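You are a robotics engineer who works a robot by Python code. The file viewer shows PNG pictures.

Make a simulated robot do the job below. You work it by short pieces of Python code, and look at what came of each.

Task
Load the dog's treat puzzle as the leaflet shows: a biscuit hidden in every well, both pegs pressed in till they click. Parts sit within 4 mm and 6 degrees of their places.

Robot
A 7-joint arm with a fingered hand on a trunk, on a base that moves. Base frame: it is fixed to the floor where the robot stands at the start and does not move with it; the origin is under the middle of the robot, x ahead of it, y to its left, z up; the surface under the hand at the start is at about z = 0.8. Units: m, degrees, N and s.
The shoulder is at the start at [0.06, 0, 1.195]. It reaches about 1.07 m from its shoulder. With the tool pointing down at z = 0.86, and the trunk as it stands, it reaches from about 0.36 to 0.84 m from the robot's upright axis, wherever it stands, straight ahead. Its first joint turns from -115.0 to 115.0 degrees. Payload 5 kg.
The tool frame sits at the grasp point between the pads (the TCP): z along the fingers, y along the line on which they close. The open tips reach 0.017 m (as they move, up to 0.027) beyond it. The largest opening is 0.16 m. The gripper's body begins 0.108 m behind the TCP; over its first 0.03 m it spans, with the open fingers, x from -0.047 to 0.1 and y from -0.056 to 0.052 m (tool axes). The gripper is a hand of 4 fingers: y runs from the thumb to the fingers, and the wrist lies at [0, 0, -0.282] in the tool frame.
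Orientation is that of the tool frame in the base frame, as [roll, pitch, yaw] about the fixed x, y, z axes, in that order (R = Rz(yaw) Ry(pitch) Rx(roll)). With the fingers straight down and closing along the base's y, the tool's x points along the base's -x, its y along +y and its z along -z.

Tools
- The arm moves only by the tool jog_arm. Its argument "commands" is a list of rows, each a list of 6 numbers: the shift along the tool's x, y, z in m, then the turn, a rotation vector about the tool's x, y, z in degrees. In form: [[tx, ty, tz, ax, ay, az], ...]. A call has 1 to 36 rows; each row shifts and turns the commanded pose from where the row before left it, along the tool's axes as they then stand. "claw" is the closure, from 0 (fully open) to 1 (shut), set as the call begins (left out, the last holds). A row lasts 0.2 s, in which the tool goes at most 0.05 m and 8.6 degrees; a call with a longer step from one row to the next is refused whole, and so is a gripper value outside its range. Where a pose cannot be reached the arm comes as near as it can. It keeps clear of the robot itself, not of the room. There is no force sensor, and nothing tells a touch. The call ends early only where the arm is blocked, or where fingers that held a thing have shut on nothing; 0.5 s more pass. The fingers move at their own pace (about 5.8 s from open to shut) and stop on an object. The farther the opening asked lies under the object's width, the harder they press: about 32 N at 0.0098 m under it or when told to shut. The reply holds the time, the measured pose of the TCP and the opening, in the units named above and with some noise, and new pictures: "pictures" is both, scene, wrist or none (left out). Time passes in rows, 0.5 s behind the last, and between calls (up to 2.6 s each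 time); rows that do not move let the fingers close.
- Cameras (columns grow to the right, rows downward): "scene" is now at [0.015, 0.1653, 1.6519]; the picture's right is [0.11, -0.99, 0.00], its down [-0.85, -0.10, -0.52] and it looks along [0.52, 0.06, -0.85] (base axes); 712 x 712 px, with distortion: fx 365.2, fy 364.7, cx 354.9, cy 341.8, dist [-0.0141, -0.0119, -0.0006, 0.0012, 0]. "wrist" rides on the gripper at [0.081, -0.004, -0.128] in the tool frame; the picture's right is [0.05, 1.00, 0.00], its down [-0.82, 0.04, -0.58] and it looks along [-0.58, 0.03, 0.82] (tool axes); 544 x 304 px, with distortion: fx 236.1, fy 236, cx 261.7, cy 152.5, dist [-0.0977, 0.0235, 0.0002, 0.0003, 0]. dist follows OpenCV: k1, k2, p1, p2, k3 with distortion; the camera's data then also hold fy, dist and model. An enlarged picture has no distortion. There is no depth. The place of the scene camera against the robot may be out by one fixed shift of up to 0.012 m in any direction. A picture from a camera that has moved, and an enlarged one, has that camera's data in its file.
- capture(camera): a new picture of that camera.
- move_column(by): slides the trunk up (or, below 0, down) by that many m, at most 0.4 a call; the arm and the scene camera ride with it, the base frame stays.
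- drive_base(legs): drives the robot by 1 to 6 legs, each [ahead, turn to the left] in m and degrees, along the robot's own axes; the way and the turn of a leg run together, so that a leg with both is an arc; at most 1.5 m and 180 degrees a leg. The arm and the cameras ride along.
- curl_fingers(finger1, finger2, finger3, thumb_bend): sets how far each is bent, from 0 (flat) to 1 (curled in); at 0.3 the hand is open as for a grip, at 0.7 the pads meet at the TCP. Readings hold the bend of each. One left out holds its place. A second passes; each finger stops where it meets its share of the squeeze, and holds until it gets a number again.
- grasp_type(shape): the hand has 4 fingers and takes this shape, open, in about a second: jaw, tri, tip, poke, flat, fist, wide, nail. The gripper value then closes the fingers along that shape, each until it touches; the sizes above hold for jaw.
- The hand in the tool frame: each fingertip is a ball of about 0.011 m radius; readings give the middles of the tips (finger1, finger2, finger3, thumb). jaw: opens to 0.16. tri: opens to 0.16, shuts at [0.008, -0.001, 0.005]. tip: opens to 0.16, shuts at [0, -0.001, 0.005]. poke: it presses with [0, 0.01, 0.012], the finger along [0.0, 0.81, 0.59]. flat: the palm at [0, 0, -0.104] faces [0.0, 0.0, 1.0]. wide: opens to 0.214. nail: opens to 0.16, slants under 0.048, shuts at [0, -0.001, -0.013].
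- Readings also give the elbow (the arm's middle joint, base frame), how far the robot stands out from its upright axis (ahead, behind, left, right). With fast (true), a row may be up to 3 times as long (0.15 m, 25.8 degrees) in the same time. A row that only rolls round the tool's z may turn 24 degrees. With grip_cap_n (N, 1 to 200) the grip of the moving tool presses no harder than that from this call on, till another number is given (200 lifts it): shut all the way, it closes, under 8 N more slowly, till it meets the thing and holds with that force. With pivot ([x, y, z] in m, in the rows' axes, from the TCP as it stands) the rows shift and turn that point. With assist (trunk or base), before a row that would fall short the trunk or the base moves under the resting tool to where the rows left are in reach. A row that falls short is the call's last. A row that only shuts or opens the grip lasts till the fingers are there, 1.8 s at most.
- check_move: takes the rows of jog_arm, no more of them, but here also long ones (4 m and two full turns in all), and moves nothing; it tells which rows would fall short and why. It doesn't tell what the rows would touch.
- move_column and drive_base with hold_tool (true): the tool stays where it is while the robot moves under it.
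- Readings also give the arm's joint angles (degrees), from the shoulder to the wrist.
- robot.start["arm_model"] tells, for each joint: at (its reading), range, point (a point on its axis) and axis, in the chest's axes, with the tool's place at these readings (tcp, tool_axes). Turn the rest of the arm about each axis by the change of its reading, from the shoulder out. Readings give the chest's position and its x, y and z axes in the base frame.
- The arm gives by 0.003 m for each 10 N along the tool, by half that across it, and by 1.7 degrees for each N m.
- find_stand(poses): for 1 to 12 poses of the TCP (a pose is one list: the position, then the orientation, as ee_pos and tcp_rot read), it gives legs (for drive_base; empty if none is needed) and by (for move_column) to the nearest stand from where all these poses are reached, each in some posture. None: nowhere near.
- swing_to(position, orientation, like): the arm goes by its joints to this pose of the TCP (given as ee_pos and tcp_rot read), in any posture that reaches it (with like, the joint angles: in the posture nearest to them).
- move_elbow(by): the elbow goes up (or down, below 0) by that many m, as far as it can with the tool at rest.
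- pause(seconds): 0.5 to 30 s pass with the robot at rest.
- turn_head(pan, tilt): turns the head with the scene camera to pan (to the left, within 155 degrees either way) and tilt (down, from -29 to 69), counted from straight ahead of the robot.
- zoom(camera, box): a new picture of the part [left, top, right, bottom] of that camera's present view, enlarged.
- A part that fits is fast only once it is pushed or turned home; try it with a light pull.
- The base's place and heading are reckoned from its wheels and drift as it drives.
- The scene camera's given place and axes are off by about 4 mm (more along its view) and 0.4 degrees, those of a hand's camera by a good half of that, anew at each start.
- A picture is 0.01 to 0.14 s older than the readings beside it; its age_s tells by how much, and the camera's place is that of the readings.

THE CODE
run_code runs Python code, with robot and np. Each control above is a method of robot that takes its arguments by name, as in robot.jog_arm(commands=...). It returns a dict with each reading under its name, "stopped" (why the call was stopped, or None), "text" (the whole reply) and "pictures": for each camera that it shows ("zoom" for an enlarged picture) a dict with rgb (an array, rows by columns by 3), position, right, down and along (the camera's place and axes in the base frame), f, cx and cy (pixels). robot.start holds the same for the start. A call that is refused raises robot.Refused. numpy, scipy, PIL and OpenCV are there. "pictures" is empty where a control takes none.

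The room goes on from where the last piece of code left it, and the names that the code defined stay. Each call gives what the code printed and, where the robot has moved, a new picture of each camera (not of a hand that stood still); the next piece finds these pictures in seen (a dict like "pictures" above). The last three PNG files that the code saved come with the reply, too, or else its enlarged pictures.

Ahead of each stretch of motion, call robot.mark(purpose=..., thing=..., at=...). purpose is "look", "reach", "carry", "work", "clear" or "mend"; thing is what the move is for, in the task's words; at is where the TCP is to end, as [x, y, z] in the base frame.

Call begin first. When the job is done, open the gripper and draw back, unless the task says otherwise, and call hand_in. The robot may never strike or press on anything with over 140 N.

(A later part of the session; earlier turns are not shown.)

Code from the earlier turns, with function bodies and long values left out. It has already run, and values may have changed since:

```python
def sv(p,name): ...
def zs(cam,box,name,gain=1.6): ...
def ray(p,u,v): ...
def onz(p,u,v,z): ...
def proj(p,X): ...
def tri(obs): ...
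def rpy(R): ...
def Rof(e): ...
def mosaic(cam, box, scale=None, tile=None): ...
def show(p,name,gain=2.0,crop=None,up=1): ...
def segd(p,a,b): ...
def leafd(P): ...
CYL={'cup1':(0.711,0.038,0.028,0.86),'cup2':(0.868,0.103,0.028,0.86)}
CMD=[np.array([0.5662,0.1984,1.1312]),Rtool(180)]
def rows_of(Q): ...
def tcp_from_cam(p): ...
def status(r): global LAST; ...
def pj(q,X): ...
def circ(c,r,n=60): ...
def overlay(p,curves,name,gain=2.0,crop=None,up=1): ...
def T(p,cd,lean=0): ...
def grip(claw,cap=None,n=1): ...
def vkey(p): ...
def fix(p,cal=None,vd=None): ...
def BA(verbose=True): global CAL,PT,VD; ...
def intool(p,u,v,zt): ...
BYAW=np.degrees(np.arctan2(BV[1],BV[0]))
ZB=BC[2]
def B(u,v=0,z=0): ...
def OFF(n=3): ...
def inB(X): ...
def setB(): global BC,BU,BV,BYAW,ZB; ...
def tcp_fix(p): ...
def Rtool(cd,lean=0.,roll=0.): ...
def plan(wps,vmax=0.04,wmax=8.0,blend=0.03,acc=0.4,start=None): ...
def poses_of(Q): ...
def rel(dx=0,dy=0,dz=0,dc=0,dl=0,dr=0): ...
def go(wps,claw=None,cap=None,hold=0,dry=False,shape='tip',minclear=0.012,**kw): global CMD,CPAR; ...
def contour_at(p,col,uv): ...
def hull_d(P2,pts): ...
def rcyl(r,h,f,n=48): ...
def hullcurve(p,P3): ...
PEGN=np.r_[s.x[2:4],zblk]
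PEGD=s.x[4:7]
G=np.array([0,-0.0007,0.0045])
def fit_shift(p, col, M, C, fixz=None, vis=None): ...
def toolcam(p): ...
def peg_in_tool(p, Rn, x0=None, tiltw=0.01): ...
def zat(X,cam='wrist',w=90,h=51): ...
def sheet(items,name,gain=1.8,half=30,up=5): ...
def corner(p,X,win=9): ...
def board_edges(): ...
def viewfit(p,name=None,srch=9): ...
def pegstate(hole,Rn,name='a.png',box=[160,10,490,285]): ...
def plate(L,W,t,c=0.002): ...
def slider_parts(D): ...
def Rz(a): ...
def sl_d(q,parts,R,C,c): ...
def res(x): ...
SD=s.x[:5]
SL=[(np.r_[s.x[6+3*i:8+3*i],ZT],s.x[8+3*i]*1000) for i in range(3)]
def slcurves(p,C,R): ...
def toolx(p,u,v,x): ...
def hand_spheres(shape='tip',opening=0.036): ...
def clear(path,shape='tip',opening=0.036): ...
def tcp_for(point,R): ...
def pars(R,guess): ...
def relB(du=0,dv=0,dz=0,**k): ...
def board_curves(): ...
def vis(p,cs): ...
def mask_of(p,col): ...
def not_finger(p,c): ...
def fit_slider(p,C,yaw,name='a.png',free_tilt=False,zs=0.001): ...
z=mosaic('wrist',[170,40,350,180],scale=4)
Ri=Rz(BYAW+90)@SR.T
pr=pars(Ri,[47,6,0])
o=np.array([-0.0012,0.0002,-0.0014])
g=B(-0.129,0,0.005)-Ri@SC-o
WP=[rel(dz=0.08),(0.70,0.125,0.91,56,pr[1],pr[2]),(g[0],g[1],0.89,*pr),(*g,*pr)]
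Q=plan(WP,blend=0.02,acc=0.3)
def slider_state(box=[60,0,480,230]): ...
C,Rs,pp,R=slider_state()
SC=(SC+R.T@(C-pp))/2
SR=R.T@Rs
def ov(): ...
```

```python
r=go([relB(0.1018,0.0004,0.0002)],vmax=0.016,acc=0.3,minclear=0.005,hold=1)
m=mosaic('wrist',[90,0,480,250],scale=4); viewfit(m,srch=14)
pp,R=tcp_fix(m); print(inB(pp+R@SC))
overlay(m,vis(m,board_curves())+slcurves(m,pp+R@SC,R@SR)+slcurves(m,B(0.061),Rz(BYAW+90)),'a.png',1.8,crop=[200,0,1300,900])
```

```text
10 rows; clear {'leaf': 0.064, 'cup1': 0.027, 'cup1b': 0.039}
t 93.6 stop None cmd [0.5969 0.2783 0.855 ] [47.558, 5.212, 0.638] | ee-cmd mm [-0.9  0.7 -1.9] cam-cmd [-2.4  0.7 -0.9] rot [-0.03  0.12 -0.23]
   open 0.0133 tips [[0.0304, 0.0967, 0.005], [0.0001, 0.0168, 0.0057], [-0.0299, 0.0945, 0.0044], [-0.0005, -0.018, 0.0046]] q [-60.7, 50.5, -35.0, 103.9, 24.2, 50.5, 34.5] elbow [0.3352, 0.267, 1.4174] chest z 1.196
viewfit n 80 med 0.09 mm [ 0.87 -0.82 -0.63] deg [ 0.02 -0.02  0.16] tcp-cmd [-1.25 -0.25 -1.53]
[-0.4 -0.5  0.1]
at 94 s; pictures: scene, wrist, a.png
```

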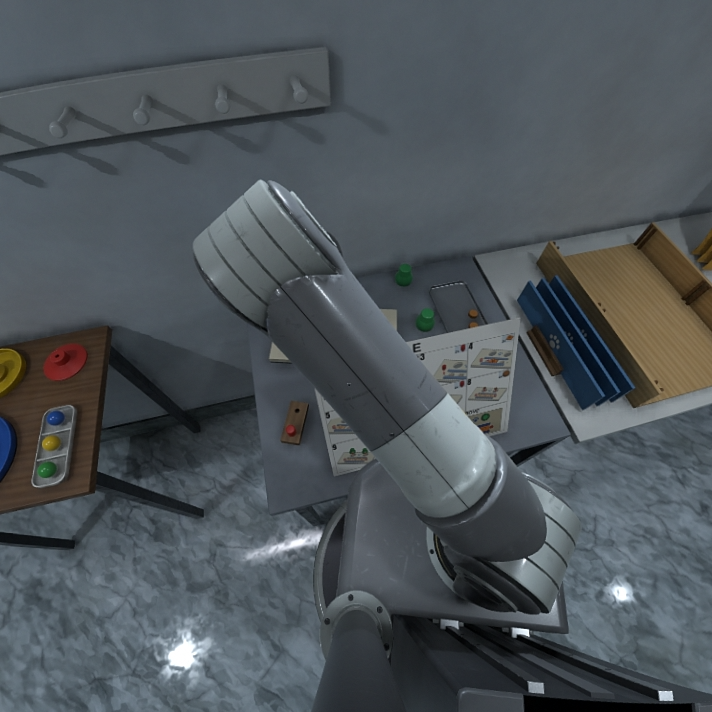

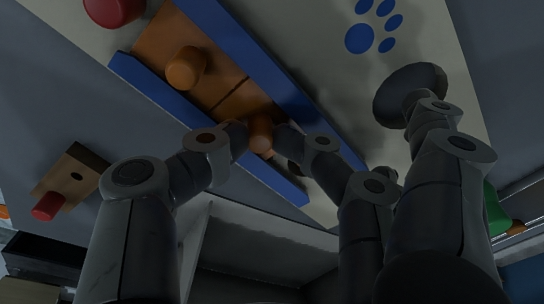

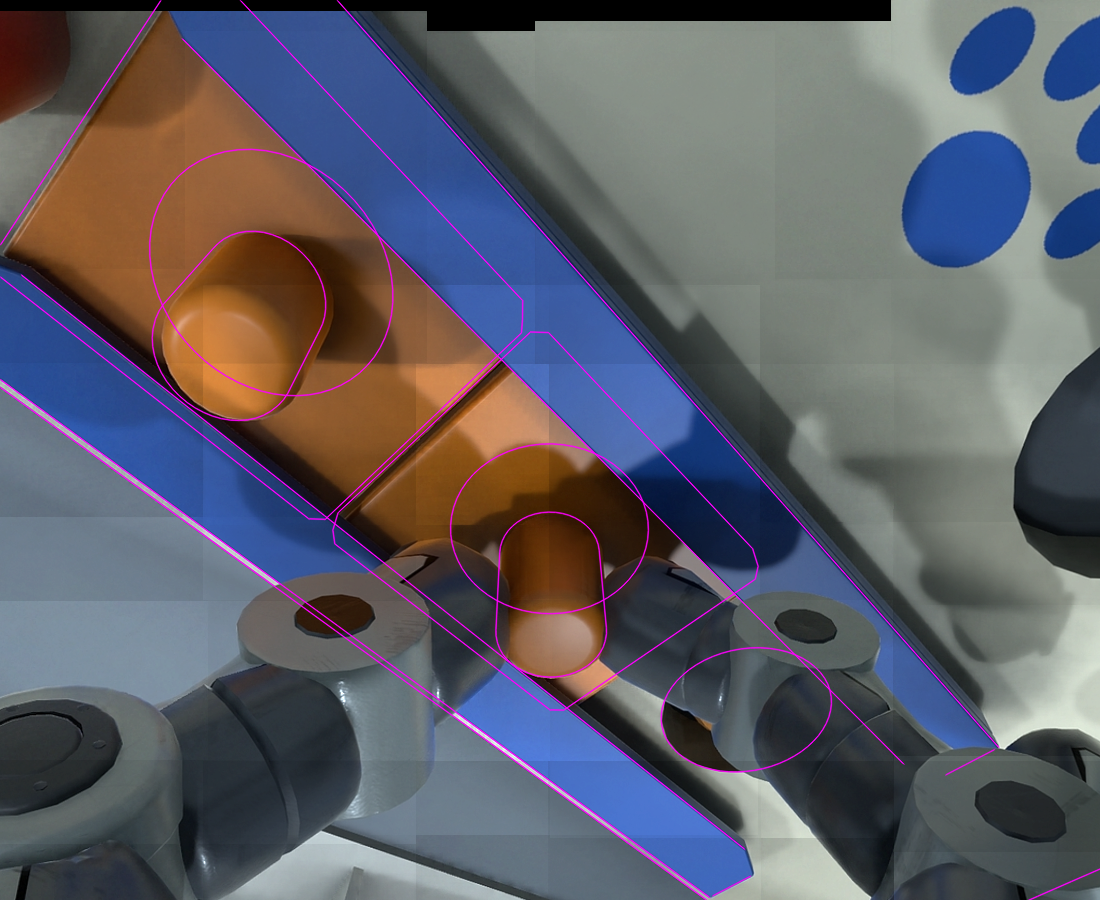

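```python
for cd in(8,10,12,15,22,25,30):
    R=Rtool(cd,6,0); Ri=Rtool(cd+93.5-19.7,6,0); print(cd,clear([(tcp_for(SL[1][0]+[0,0,0.0255+dz],R),R) for dz in(0,0.03,0.06)]),'| ins',clear([(tcp_for(B(-0.129,0,0.0255),Ri),Ri)]))
robot.mark(purpose='clear',thing='slider',at=[float(v) for v in CMD[0]+[0,0,0.04]])
r=grip(0.835,cap=200)
Rg=Rtool(10,6,0); o=np.array([-0.001,0.0003,-0.0018]); g=tcp_for(SL[1][0]+[0,0,0.0255],Rg)-o; print(g)
robot.mark(purpose='reach',thing='slider',at=[float(v) for v in g])
r=go([rel(dz=0.042),(0.625,0.13,0.90,28,6,0),(g[0],g[1],0.89,10,6,0),(g[0],g[1],0.858,10,6,0)],blend=0.02,acc=0.3,claw=0.81)
z=mosaic('wrist',[170,30,350,170],scale=4)
C,yw,_=fit_slider(z,*SL[1]); pp,R=tcp_fix(z); d=C+[0,0,0.0255]-(pp+R@G); print(d)
```

```text
8 {'leaf': 0.014, 'cup1b': 0.044, 'bis5': 0.016} | ins {'leaf': 0.036, 'cup1': 0.037, 'cup1b': 0.037}
10 {'leaf': 0.017, 'cup1b': 0.045, 'bis5': 0.014} | ins {'leaf': 0.035, 'cup1': 0.041, 'cup1b': 0.04}
12 {'leaf': 0.021, 'cup1b': 0.045, 'bis4': 0.047, 'bis5': 0.012} | ins {'leaf': 0.034, 'cup1': 0.045, 'cup1b': 0.042}
15 {'leaf': 0.026, 'cup1b': 0.043, 'bis4': 0.042, 'bis5': 0.01} | ins {'leaf': 0.033, 'cup1b': 0.047}
22 {'leaf': 0.037, 'cup1': 0.045, 'cup1b': 0.038, 'bis4': 0.033, 'bis5': 0.012} | ins {'leaf': 0.031}
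25 {'leaf': 0.042, 'cup1': 0.043, 'cup1b': 0.036, 'bis4': 0.031, 'bis5': 0.014} | ins {'leaf': 0.031}
30 {'leaf': 0.051, 'cup1': 0.039, 'cup1b': 0.033, 'bis4': 0.029, 'bis5': 0.02} | ins {'leaf': 0.03}
t 95.1 stop None cmd [0.5969 0.2783 0.855 ] [47.558, 5.212, 0.638] | ee-cmd mm [-0.5  0.4 -1.4] cam-cmd [-1.8 -0.  -0.5] rot [ 0.18  0.12 -0.08]
   open 0.0287 tips [[0.0297, 0.1242, -0.0138], [-0.0001, 0.0236, 0.0052], [-0.0299, 0.1238, -0.0139], [0.0005, -0.0274, 0.0045]] q [-60.5, 50.4, -34.9, 103.9, 24.2, 50.6, 34.3] elbow [0.3369, 0.2685, 1.417] chest z 1.1961
[0.6356 0.0277 0.8327]
11 rows; clear {'leaf': 0.022, 'cup1': 0.025, 'cup1b': 0.048, 'bis5': 0.034}
t 97.9 stop None cmd [0.6356 0.0277 0.858 ] [10.0, 6.0, 0.0] | ee-cmd mm [-0.8 -0.1 -2.3] cam-cmd [ 0.2 -0.2 -1.9] rot [ 0.15  0.07 -0.08]
   open 0.0298 tips [[0.03, 0.1232, -0.0139], [0.0003, 0.0255, 0.0058], [-0.0295, 0.1247, -0.0149], [-0.0005, -0.0269, 0.0031]] q [-37.6, 50.3, -42.2, 110.8, 32.6, 52.4, 33.5] elbow [0.4266, 0.1718, 1.4203] chest z 1.1943
slider [0.6341 0.0297 0.8018] yaw 19.77 tilt [0. 0.] inl 0.96
[-0.0011  0.0016 -0.0244]
at 98 s; pictures: scene, wrist, a.png
```

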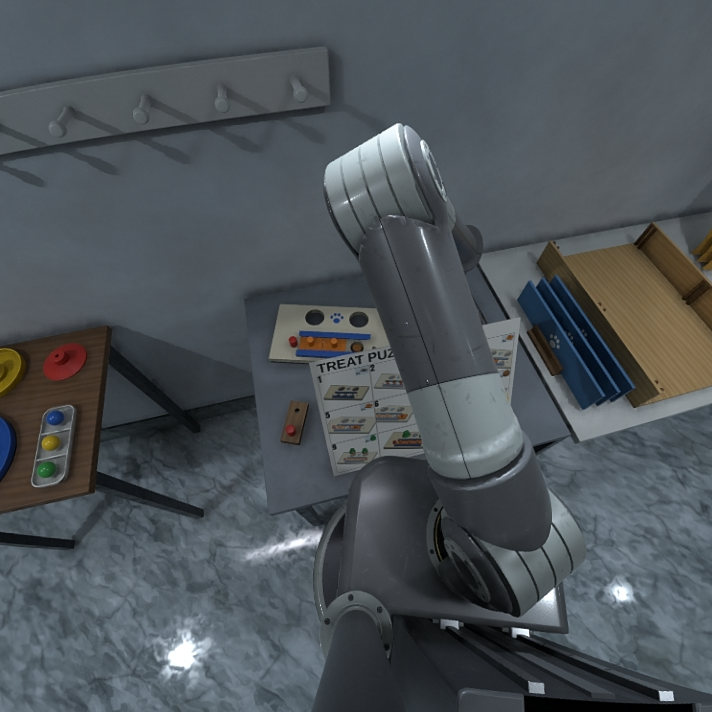

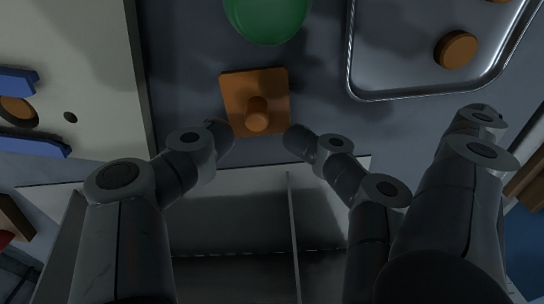

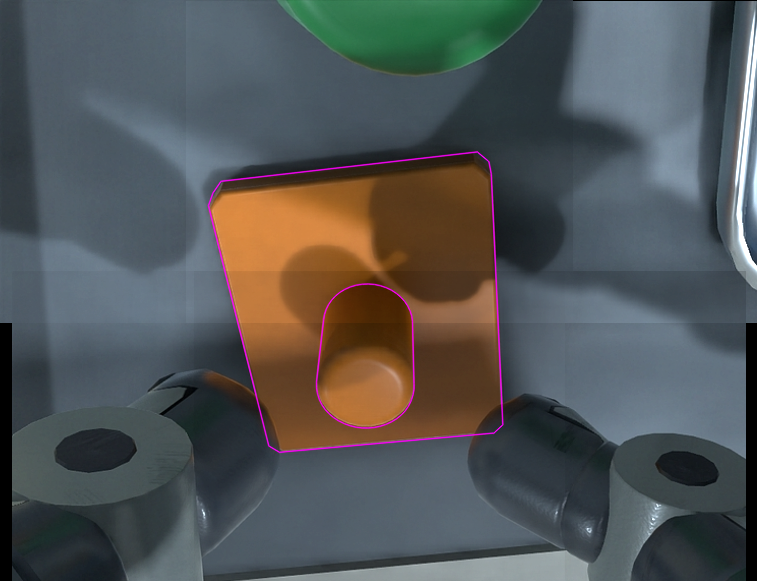

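```python
SL[1]=(C,yw)
r=go([rel(d[0],d[1],-0.008),rel(*d)],vmax=0.012,blend=0.004,hold=1)
z=mosaic('wrist',[170,40,350,180],scale=4)
C,yw,_=fit_slider(z,*SL[1]); pp,R=tcp_fix(z); d=C+[0,0,0.0255]-(pp+R@G); print(d,R.T@d)
```

```text
4 rows; clear {'leaf': 0.018, 'cup1b': 0.045, 'bis5': 0.016}
t 98.9 stop None cmd [0.6345 0.0292 0.8336] [10.0, 6.0, 0.0] | ee-cmd mm [-0.8  0.1 -2.2] cam-cmd [-0.9  0.6 -1. ] rot [-0.01  0.13  0.05]
   open 0.0298 tips [[0.03, 0.1232, -0.0139], [0.0003, 0.0255, 0.0058], [-0.0295, 0.1247, -0.0149], [-0.0005, -0.0269, 0.0031]] q [-36.4, 52.7, -40.1, 110.3, 35.4, 49.9, 33.1] elbow [0.4387, 0.1752, 1.4034] chest z 1.1943
slider [0.6326 0.0297 0.8022] yaw 19.91 tilt [0. 0.] inl 0.95
[-0.0005 -0.0008 -0.0005] [-0.0005  0.0007  0.0006]
at 99 s; pictures: scene, wrist, a.png
```

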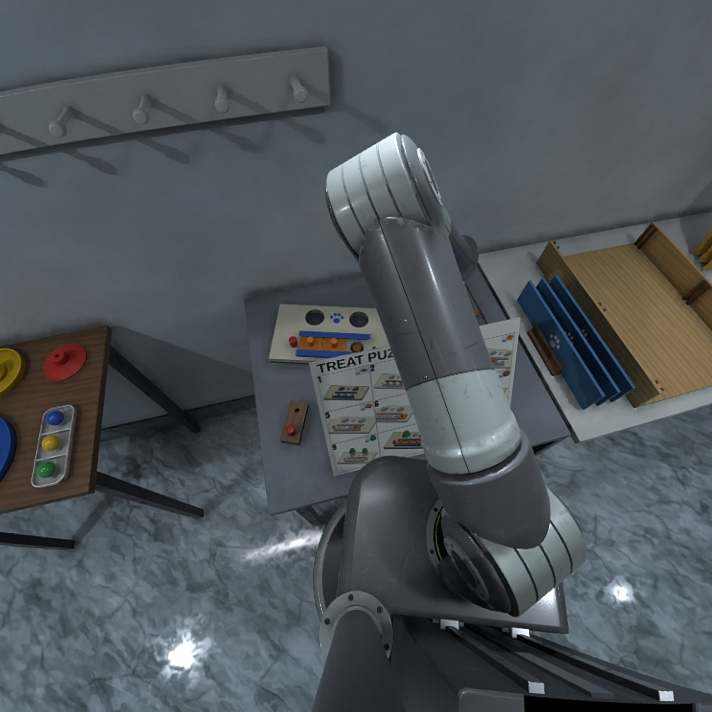

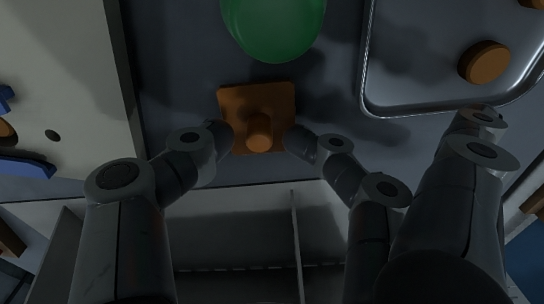

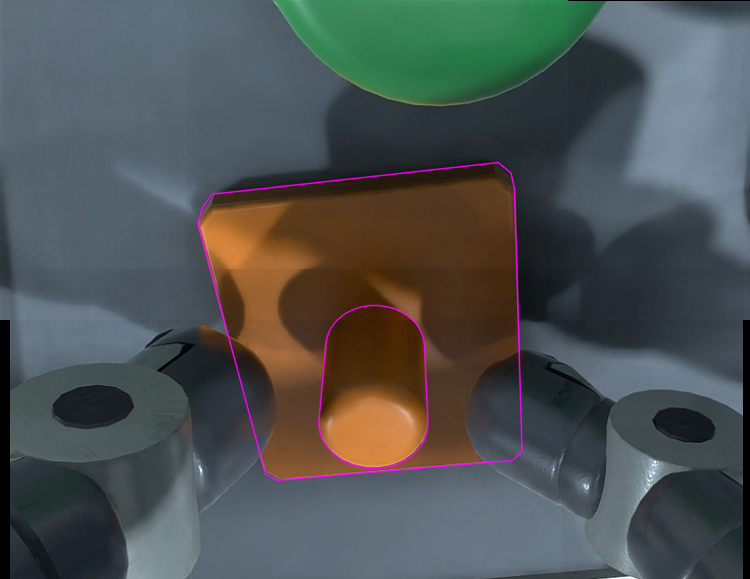

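```python
r=go([rel(-0.0004,-0.0003,-0.0004)],claw=1,cap=18,hold=4)
z=mosaic('wrist',[170,40,350,180],scale=4)
C,yw,Rs=fit_slider(z,*SL[1],free_tilt=True); pp,R=tcp_fix(z); SC=R.T@(C-pp); SR=R.T@Rs; print(SC)
Ri=Rz(BYAW+90)@SR.T; pr=pars(Ri,[84,6,0]); o=np.array([-0.001,0.0002,-0.0017]); g=B(-0.129,0,0.005)-Ri@SC-o; print(pr,g)
WP=[rel(dz=0.06),(0.622,0.09,0.90,45,pr[1],pr[2]),(g[0],g[1],0.89,pr[0]-2,pr[1],pr[2]),(*g,*pr)]
Q=plan(WP,blend=0.02,acc=0.3); print(clear(poses_of(Q)))
for p,R in poses_of(Q): print(p+R@SC,inB(p+R@SC))
```

```text
1 rows; clear {'leaf': 0.017, 'cup1b': 0.046, 'bis5': 0.016}
t 100.9 stop None cmd [0.6341 0.0289 0.8332] [10.0, 6.0, 0.0] | ee-cmd mm [-1.3 -0.3 -1.4] cam-cmd [-1.1  1.3 -1.3] rot [0.09 0.11 0.  ]
   open 0.0138 tips [[0.0306, 0.1053, 0.0], [-0.0001, 0.0164, 0.0066], [-0.0298, 0.0978, 0.0025], [-0.0004, -0.0172, 0.0033]] q [-36.5, 52.6, -40.1, 110.6, 35.6, 49.8, 33.0] elbow [0.4387, 0.1752, 1.4034] chest z 1.1943
slider [0.6336 0.0307 0.803 ] yaw 19.41 tilt [2.5  0.02] inl 0.94
[ 0.0037 -0.0003  0.0287]
(np.float64(83.87632389111253), np.float64(6.5002777768551745), np.float64(2.3654522617821443)) [0.6042 0.1497 0.8602]
{'leaf': 0.019, 'cup1': 0.027, 'cup1b': 0.045, 'bis5': 0.024}
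[0.6347 0.0293 0.8161] [-251.6   23.    -8.4]
[0.6347 0.0293 0.8398] [-251.6   23.    15.2]
[0.6334 0.0357 0.8649] [-245.1   22.    40.3]
[0.6307 0.0492 0.8666] [-231.4   20.2   42. ]
[0.628  0.0628 0.8681] [-217.7   18.4   43.5]
[0.6254 0.0763 0.8696] [-204.    16.6   45. ]
[0.6227 0.0899 0.8707] [-190.4   14.8   46.1]
[0.6191 0.1028 0.8689] [-177.2   11.9   44.3]
[0.6153 0.1158 0.8668] [-164.1    9.    42.2]
[0.6115 0.1287 0.8646] [-151.     6.    40.1]
[0.6081 0.1403 0.8627] [-139.2    3.3   38.1]
[0.6056 0.1486 0.8576] [-130.7    1.3   33. ]
[0.6052 0.15   0.8401] [-129.3    1.    15.6]
[0.6052 0.15   0.8313] [-129.3    1.     6.7]
at 101 s; pictures: scene, wrist, a.png
```

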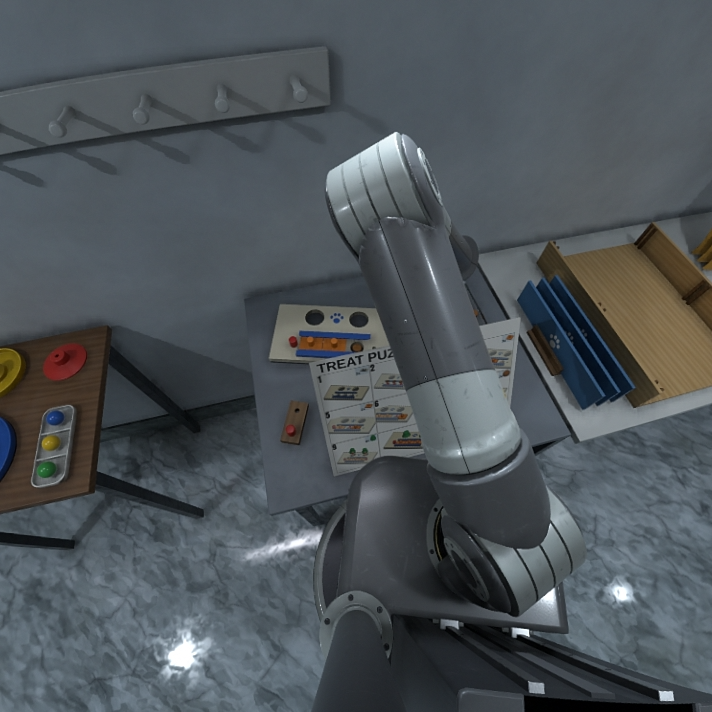

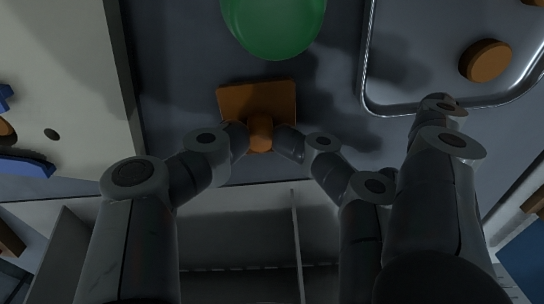

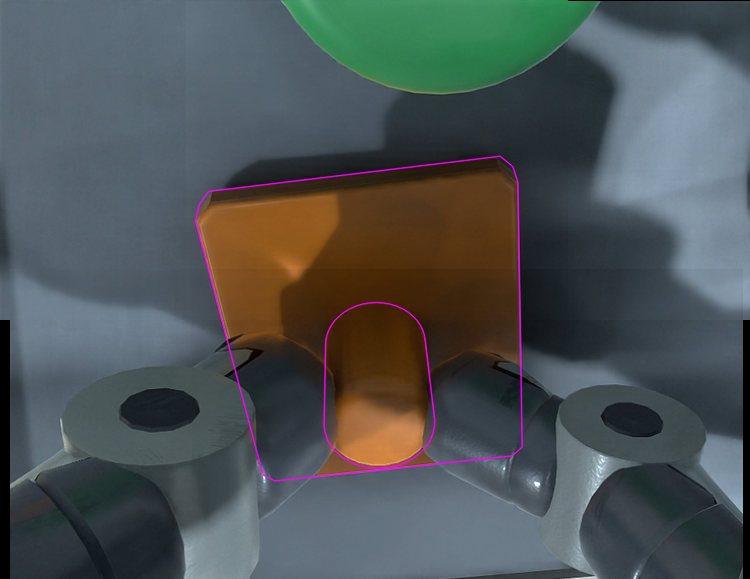

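```python
robot.mark(purpose='carry',thing='slider',at=[float(v) for v in g])
r=go(WP,blend=0.02,acc=0.3,hold=1)
C,Rs,pp,R=slider_state(box=[110,0,450,200])
print([inB(pp+R@np.array(t)) for t in r['fingertips']])
```

```text
14 rows; clear {'leaf': 0.019, 'cup1': 0.027, 'cup1b': 0.045, 'bis5': 0.024}
t 104.3 stop None cmd [0.6042 0.1497 0.8602] [83.876, 6.5, 2.365] | ee-cmd mm [-1.4 -0.6 -2.4] cam-cmd [-0.9 -2.  -2.8] rot [-0.17  0.23 -0.29]
   open 0.0138 tips [[0.0306, 0.1053, 0.0], [-0.0001, 0.0164, 0.0066], [-0.0302, 0.0955, 0.004], [-0.0004, -0.0172, 0.0033]] q [-47.2, 41.9, -28.7, 117.0, 16.8, 33.4, -0.2] elbow [0.3653, 0.1947, 1.4595] chest z 1.1944
viewfit n 60 med 0.16 mm [0.24 1.33 0.21] deg [-0.07 -0.1   0.04] tcp-cmd [-0.38 -0.78 -2.51]
slider [0.6047 0.1493 0.829 ] yaw -86.99 tilt [-0.6   0.43] inl 0.9
in board [-130.     0.4    4.4] yaw err -0.54 bottom corners [array([-100.5,   26.5,    3.9]), array([-100.1,  -25. ,    4.3]), array([-159.9,   25.9,    4.5]), array([-159.4,  -25.6,    4.9])] in tool [ 0.0038 -0.0003  0.0285]
[array([-117.9,  108.5,   33.6]), array([-133.9,   15.8,   27.2]), array([-176.3,   88.6,   36.4]), array([-128.2,  -17.4,   29.2])]
at 104 s; pictures: scene, wrist, a.png
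```

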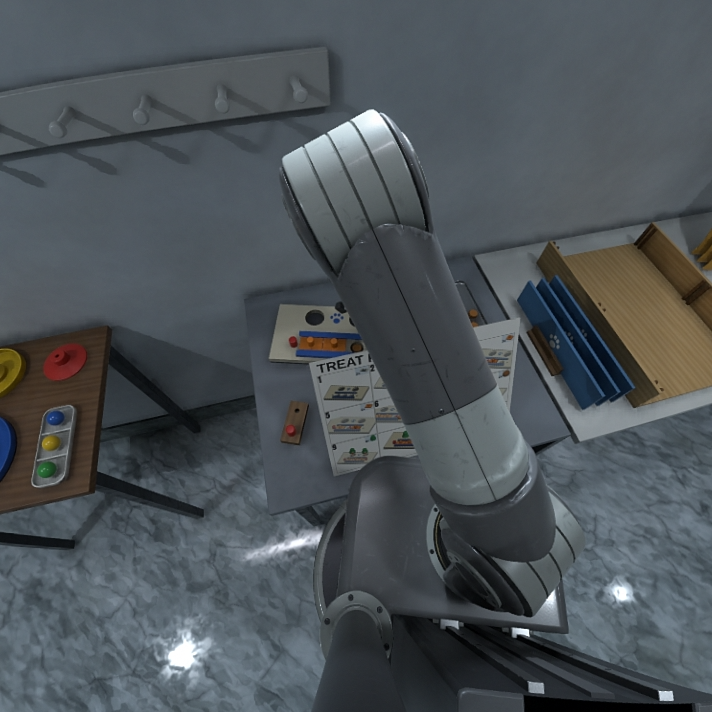

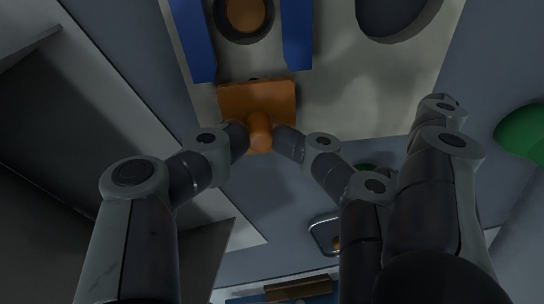

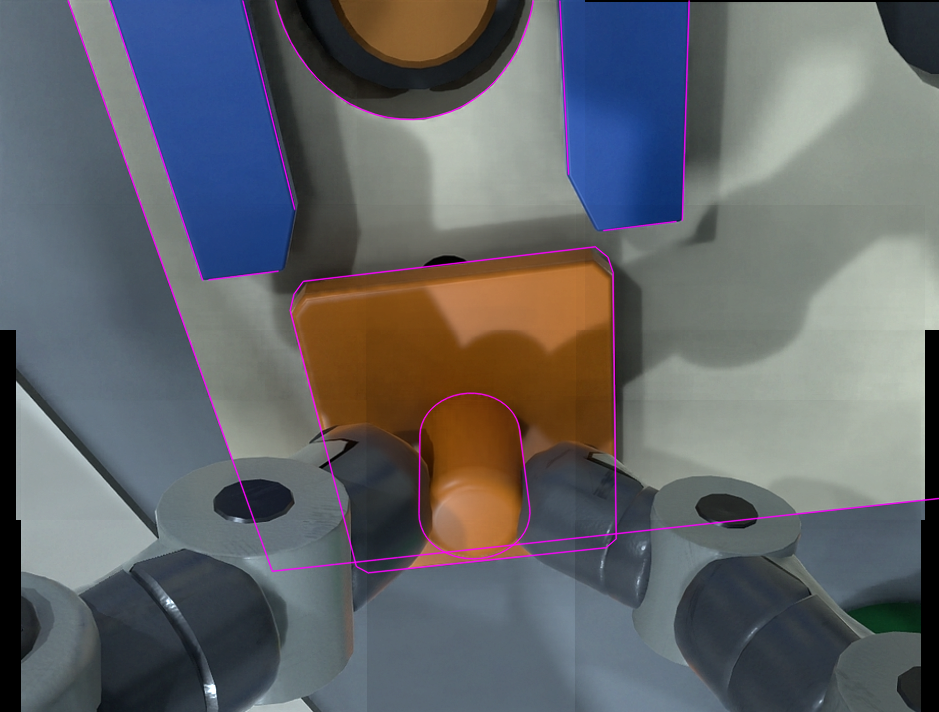

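```python
SC=(SC+R.T@(C-pp))/2; SR=R.T@Rs
robot.mark(purpose='work',thing='slider',at=[float(v) for v in relB(0.069,-0.0003,-0.004)[:3]])
r=go([relB(0,-0.0003,-0.0047,dc=0.4),relB(0.018,-0.0003,-0.0047,dc=0.4),relB(0.035,-0.0002,-0.0041,dc=0.4)],vmax=0.005,blend=0.002,minclear=0.008)
ov()
```

```text
10 rows; clear {'leaf': 0.033, 'cup1': 0.042, 'cup1b': 0.044}
t 106.7 stop None cmd [0.6019 0.1847 0.8561] [84.276, 6.5, 2.365] | ee-cmd mm [-1.9  0.2 -2.4] cam-cmd [-0.9  0.9 -1.5] rot [-0.16  0.2  -0.14]
   open 0.0137 tips [[0.0306, 0.1053, 0.0], [-0.0001, 0.0164, 0.0066], [-0.0301, 0.0943, 0.0042], [-0.0003, -0.0186, 0.0026]] q [-50.8, 43.4, -28.6, 114.6, 16.4, 35.1, 3.1] elbow [0.3598, 0.2161, 1.454] chest z 1.1944
[-93.3  -0.2   1.1]
at 107 s; pictures: scene, wrist, a.png
```

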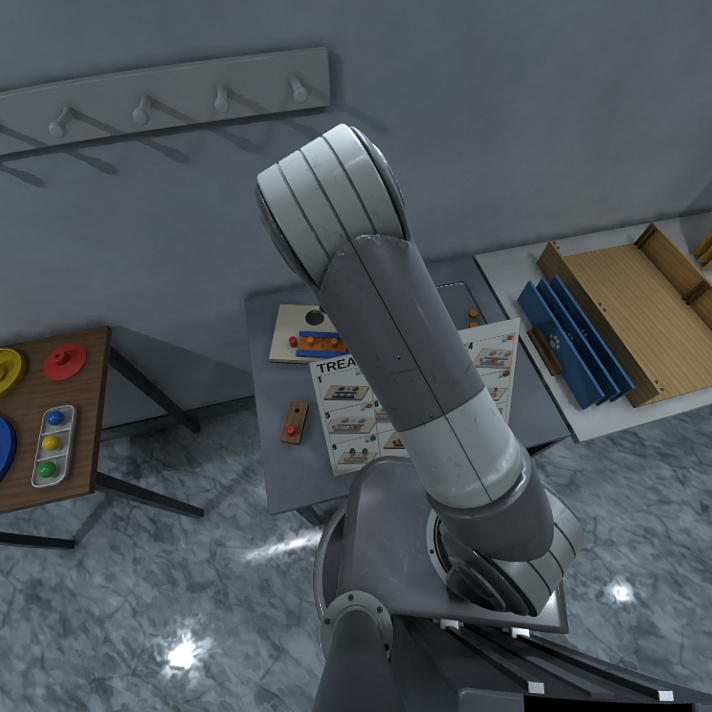

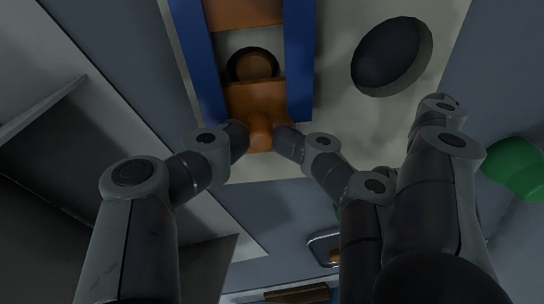

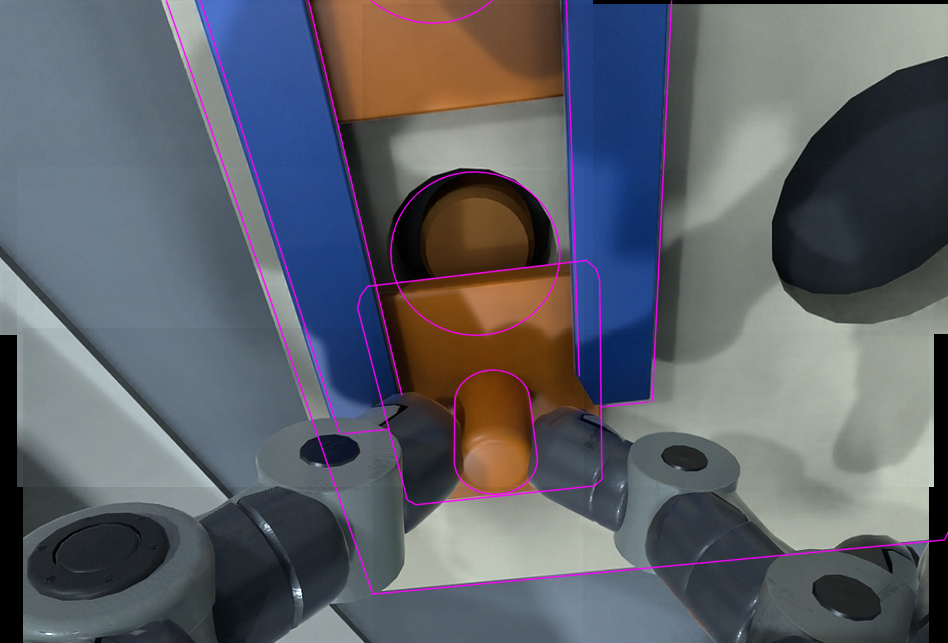

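```python
r=go([relB(0.0333,0.0001,0.0)],vmax=0.008,minclear=0.008,hold=1)
m=mosaic('wrist',[130,0,480,250],scale=4); viewfit(m,srch=14)
pp,R=tcp_fix(m); print(inB(pp+R@SC))
overlay(m,vis(m,board_curves())+slcurves(m,pp+R@SC,R@SR)+slcurves(m,B(0.0),Rz(BYAW+90)),'a.png',1.8,crop=[100,0,1100,950])
```

```text
7 rows; clear {'leaf': 0.044}
t 108.5 stop None cmd [0.5999 0.2179 0.8561] [84.276, 6.5, 2.365] | ee-cmd mm [-0.7 -0.8 -2.3] cam-cmd [-0.9  0.4 -2.1] rot [-0.14  0.21 -0.18]
   open 0.0137 tips [[0.0306, 0.1053, 0.0], [-0.0001, 0.0164, 0.0066], [-0.0301, 0.0943, 0.0042], [0.0004, -0.0178, 0.0043]] q [-54.0, 44.6, -28.8, 111.9, 15.7, 37.5, 6.3] elbow [0.3521, 0.2301, 1.4463] chest z 1.1944
viewfit n 80 med 0.2 mm [ 0.49 -1.23  0.27] deg [-0.04 -0.11  0.07] tcp-cmd [-0.06 -0.9  -1.74]
[-61.9   0.7   0.9]
at 109 s; pictures: scene, wrist, a.png
```

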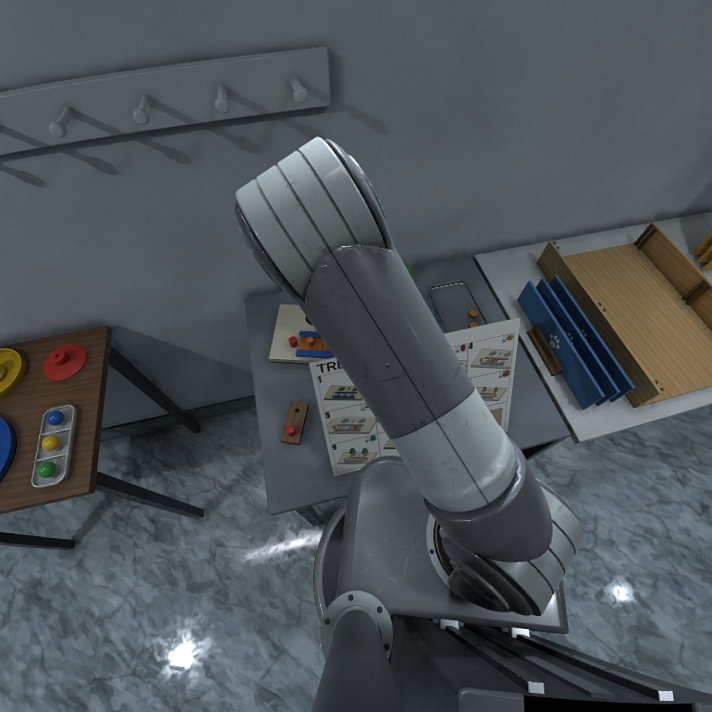

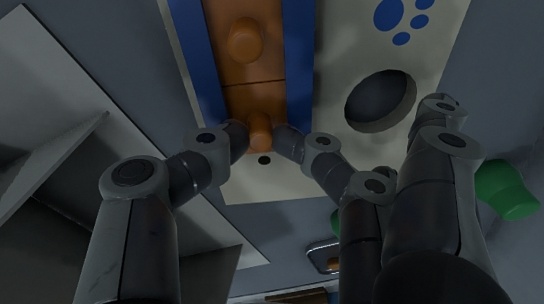

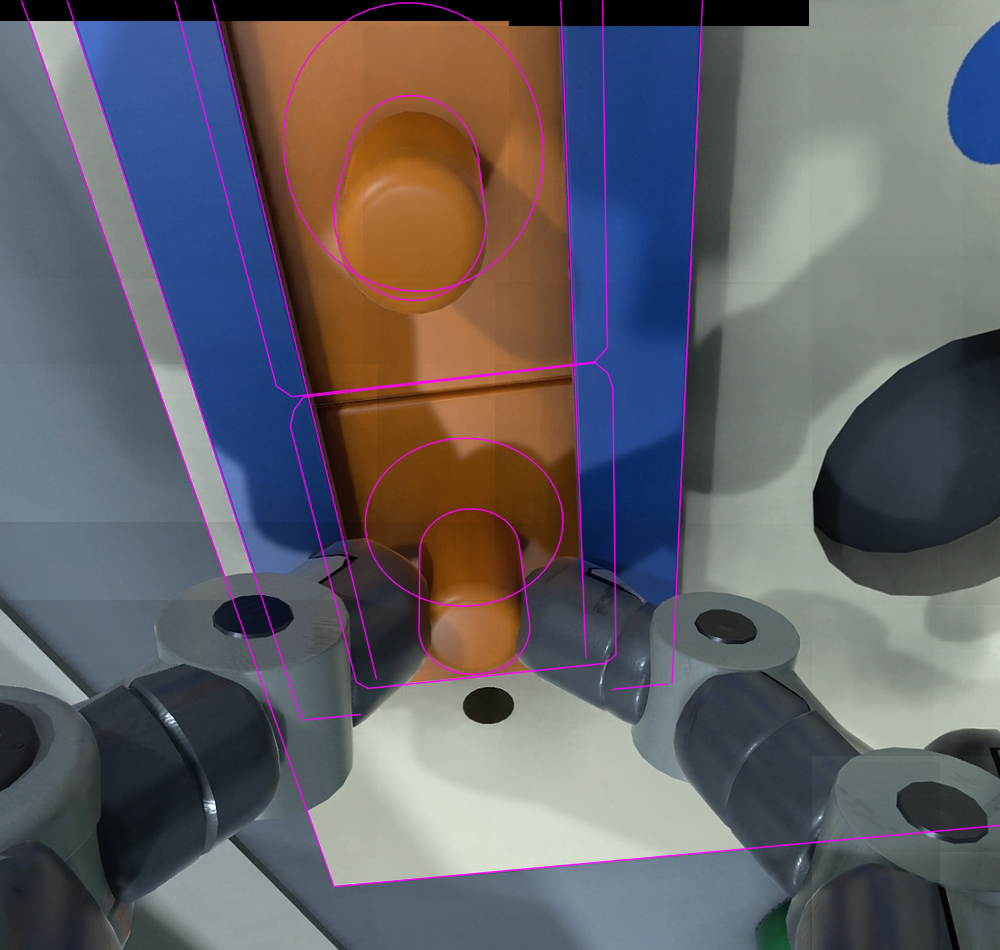

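```python
r=go([relB(0.0018,-0.0003,0.0)],vmax=0.004)
robot.mark(purpose='clear',thing='slider',at=[float(v) for v in CMD[0]+[0,0,0.04]])
r=grip(0.85,cap=200)
m=mosaic('wrist',[130,0,480,250],scale=4); viewfit(m,srch=14)
overlay(m,slcurves(m,B(-0.061),Rz(BYAW+90))+slcurves(m,B(0.0),Rz(BYAW+90)),'a.png',1.8,crop=[200,0,950,800])
for cd in(100,110,120,125,130,140):
    R=Rtool(cd,10,2); IGN={'pegN'}; print(cd,clear([(tcp_for(PEGN+[0,0,0.017+dz],R),R) for dz in(0,0.03,0.06)]))
```

```text
2 rows; clear {'leaf': 0.052}
t 109.2 stop None cmd [0.5995 0.2197 0.8561] [84.276, 6.5, 2.365] | ee-cmd mm [-0.3 -0.1 -2.6] cam-cmd [-2.2 -0.6 -2.2] rot [-0.17  0.27 -0.24]
   open 0.0137 tips [[0.0306, 0.1053, 0.0], [-0.0001, 0.0164, 0.0066], [-0.0301, 0.0943, 0.0042], [0.0, -0.0175, 0.0031]] q [-54.1, 44.7, -28.8, 111.8, 15.7, 37.6, 6.4] elbow [0.3502, 0.2292, 1.4428] chest z 1.1944
t 110.3 stop None cmd [0.5995 0.2197 0.8561] [84.276, 6.5, 2.365] | ee-cmd mm [ 0.1 -1.2 -1.8] cam-cmd [-0.6  0.5 -1.4] rot [-0.07  0.24 -0.23]
   open 0.0228 tips [[0.0306, 0.1053, 0.0], [0.0002, 0.0223, 0.0058], [-0.0301, 0.0943, 0.0042], [0.0005, -0.0221, 0.0028]] q [-54.1, 44.7, -28.8, 111.7, 15.6, 37.7, 6.4] elbow [0.3487, 0.2316, 1.4459] chest z 1.1944
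viewfit n 90 med 0.2 mm [ 0.64 -1.07 -0.13] deg [-0.09 -0.11  0.07] tcp-cmd [ 0.37 -0.77 -1.37]
100 {'leaf': 0.023, 'block': 0.005}
110 {'leaf': 0.041, 'block': 0.004}
120 {'leaf': 0.042, 'block': 0.004}
125 {'leaf': 0.039, 'block': 0.003}
130 {'leaf': 0.036, 'block': 0.003}
140 {'leaf': 0.03, 'block': 0.004}
at 110 s; pictures: scene, wrist, a.png
```

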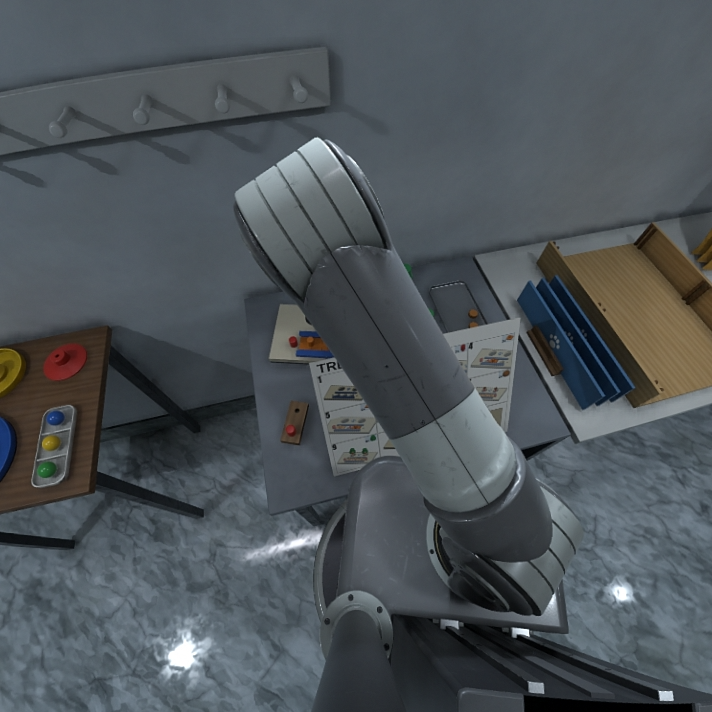

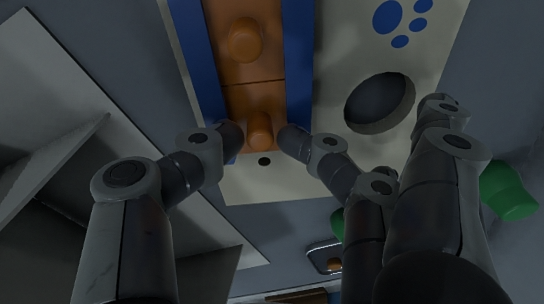

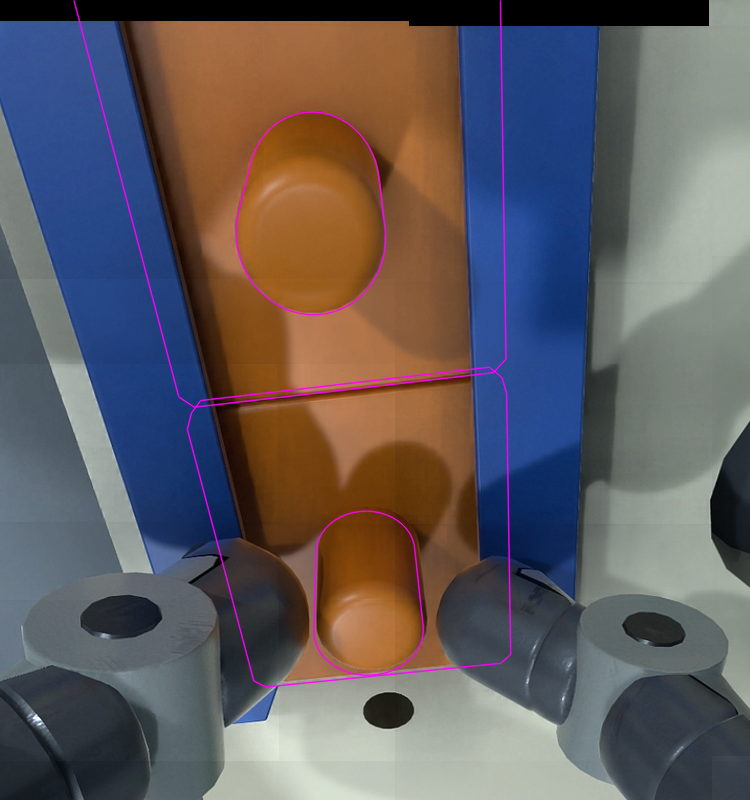

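```python
for i,u in enumerate((0.061,0,-0.061)): CYL['knob%d'%i]=(*B(u)[:2],0.009,ZB+0.0295)
IGN={'pegN','board','knob2','block'}
Rn=Rtool(112,10,2); o=np.array([-0.0012,0.0005,-0.002]); g=tcp_for(PEGN+[0,0,0.017],Rn)-o
robot.mark(purpose='reach',thing='peg',at=[float(v) for v in g])
r=go([rel(dz=0.047),(0.565,0.375,0.905,92,9,2),(0.45,0.39,0.90,106,10,2),(g[0],g[1],0.895,112,10,2),(g[0],g[1],0.872,112,10,2)],acc=0.3,blend=0.02,claw=0.785,hold=1)
z=mosaic('wrist',[170,40,350,180],scale=4)
sh,e=fit_shift(z,'red',rcyl(*PEGD),PEGN,fixz=0.001); pp,R=tcp_fix(z); d=PEGN+sh+[0,0,0.0175]-(pp+R@G); print(sh,e,d)
overlay(z,[hullcurve(z,rcyl(*PEGD)+PEGN+sh)],'a.png',1.8)
```

```text
14 rows; clear {'leaf': 0.046, 'pegL': 0.04, 'knob0': 0.036, 'knob1': 0.035}
t 113.7 stop None cmd [0.3589 0.344  0.872 ] [112.0, 10.0, 2.0] | ee-cmd mm [-0.8 -0.3 -2.4] cam-cmd [-2.2  0.3 -1.7] rot [-0.16 -0.19  0.13]
   open 0.0348 tips [[0.0299, 0.1222, -0.0127], [-0.0002, 0.0275, 0.0053], [-0.0303, 0.1237, -0.014], [-0.0001, -0.0301, 0.0034]] q [-91.1, 36.1, -27.6, 126.2, 7.5, 32.1, 22.5] elbow [0.175, 0.2588, 1.4872] chest z 1.1943
[-0.0009  0.0009  0.0003] 0.343479902771719 [ 0.      0.0011 -0.0294]
at 114 s; pictures: scene, wrist, a.png
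```

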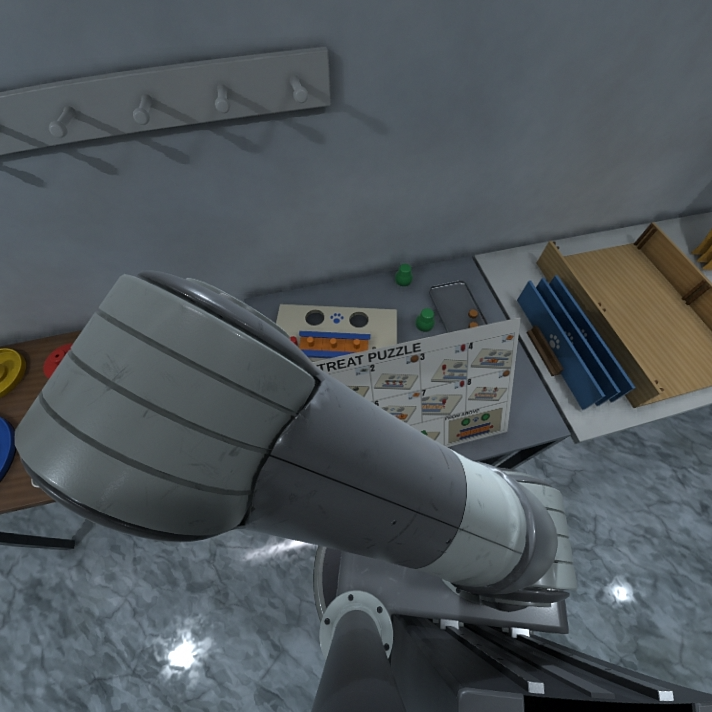

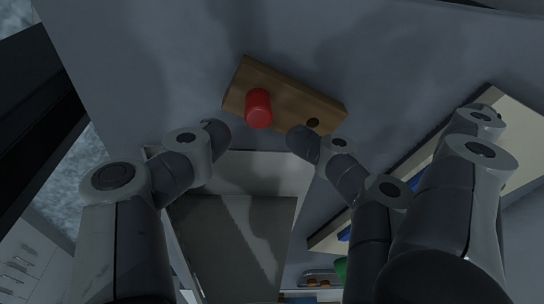

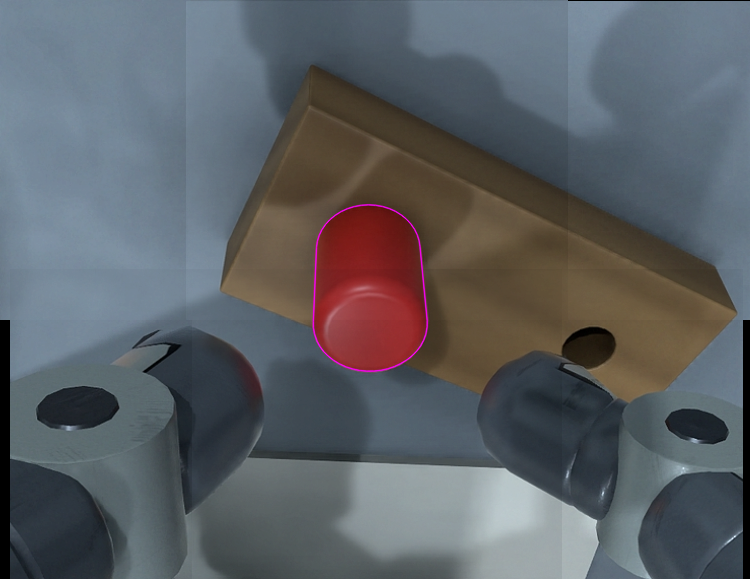

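```python
r=go([rel(d[0],d[1]-0.0004,d[2]+0.0005)],vmax=0.015,hold=1)
z=mosaic('wrist',[170,60,350,190],scale=4)
sh,e=fit_shift(z,'red',rcyl(*PEGD),PEGN,fixz=0.001); pp,R=tcp_fix(z); d=PEGN+sh+[0,0,0.018]-(pp+R@G); print(sh,e,d)
overlay(z,[hullcurve(z,rcyl(*PEGD)+PEGN+sh)],'a.png',1.8)
```

```text
4 rows; clear {'leaf': 0.045}
t 115.1 stop None cmd [0.3589 0.3447 0.8431] [112.0, 10.0, 2.0] | ee-cmd mm [-1.1  0.3 -2.3] cam-cmd [-0.8 -1.4 -2.8] rot [-0.2  -0.08  0.12]
   open 0.0348 tips [[0.0299, 0.1222, -0.0127], [-0.0002, 0.0275, 0.0053], [-0.0303, 0.1237, -0.014], [-0.0001, -0.0301, 0.0034]] q [-88.7, 40.0, -24.8, 125.3, 10.3, 28.3, 22.5] elbow [0.1839, 0.2733, 1.468] chest z 1.1943
[ 0.0002 -0.0009 -0.0011] 0.33314681294570647 [-0.0002  0.0003 -0.0003]
at 115 s; pictures: scene, wrist, a.png
```

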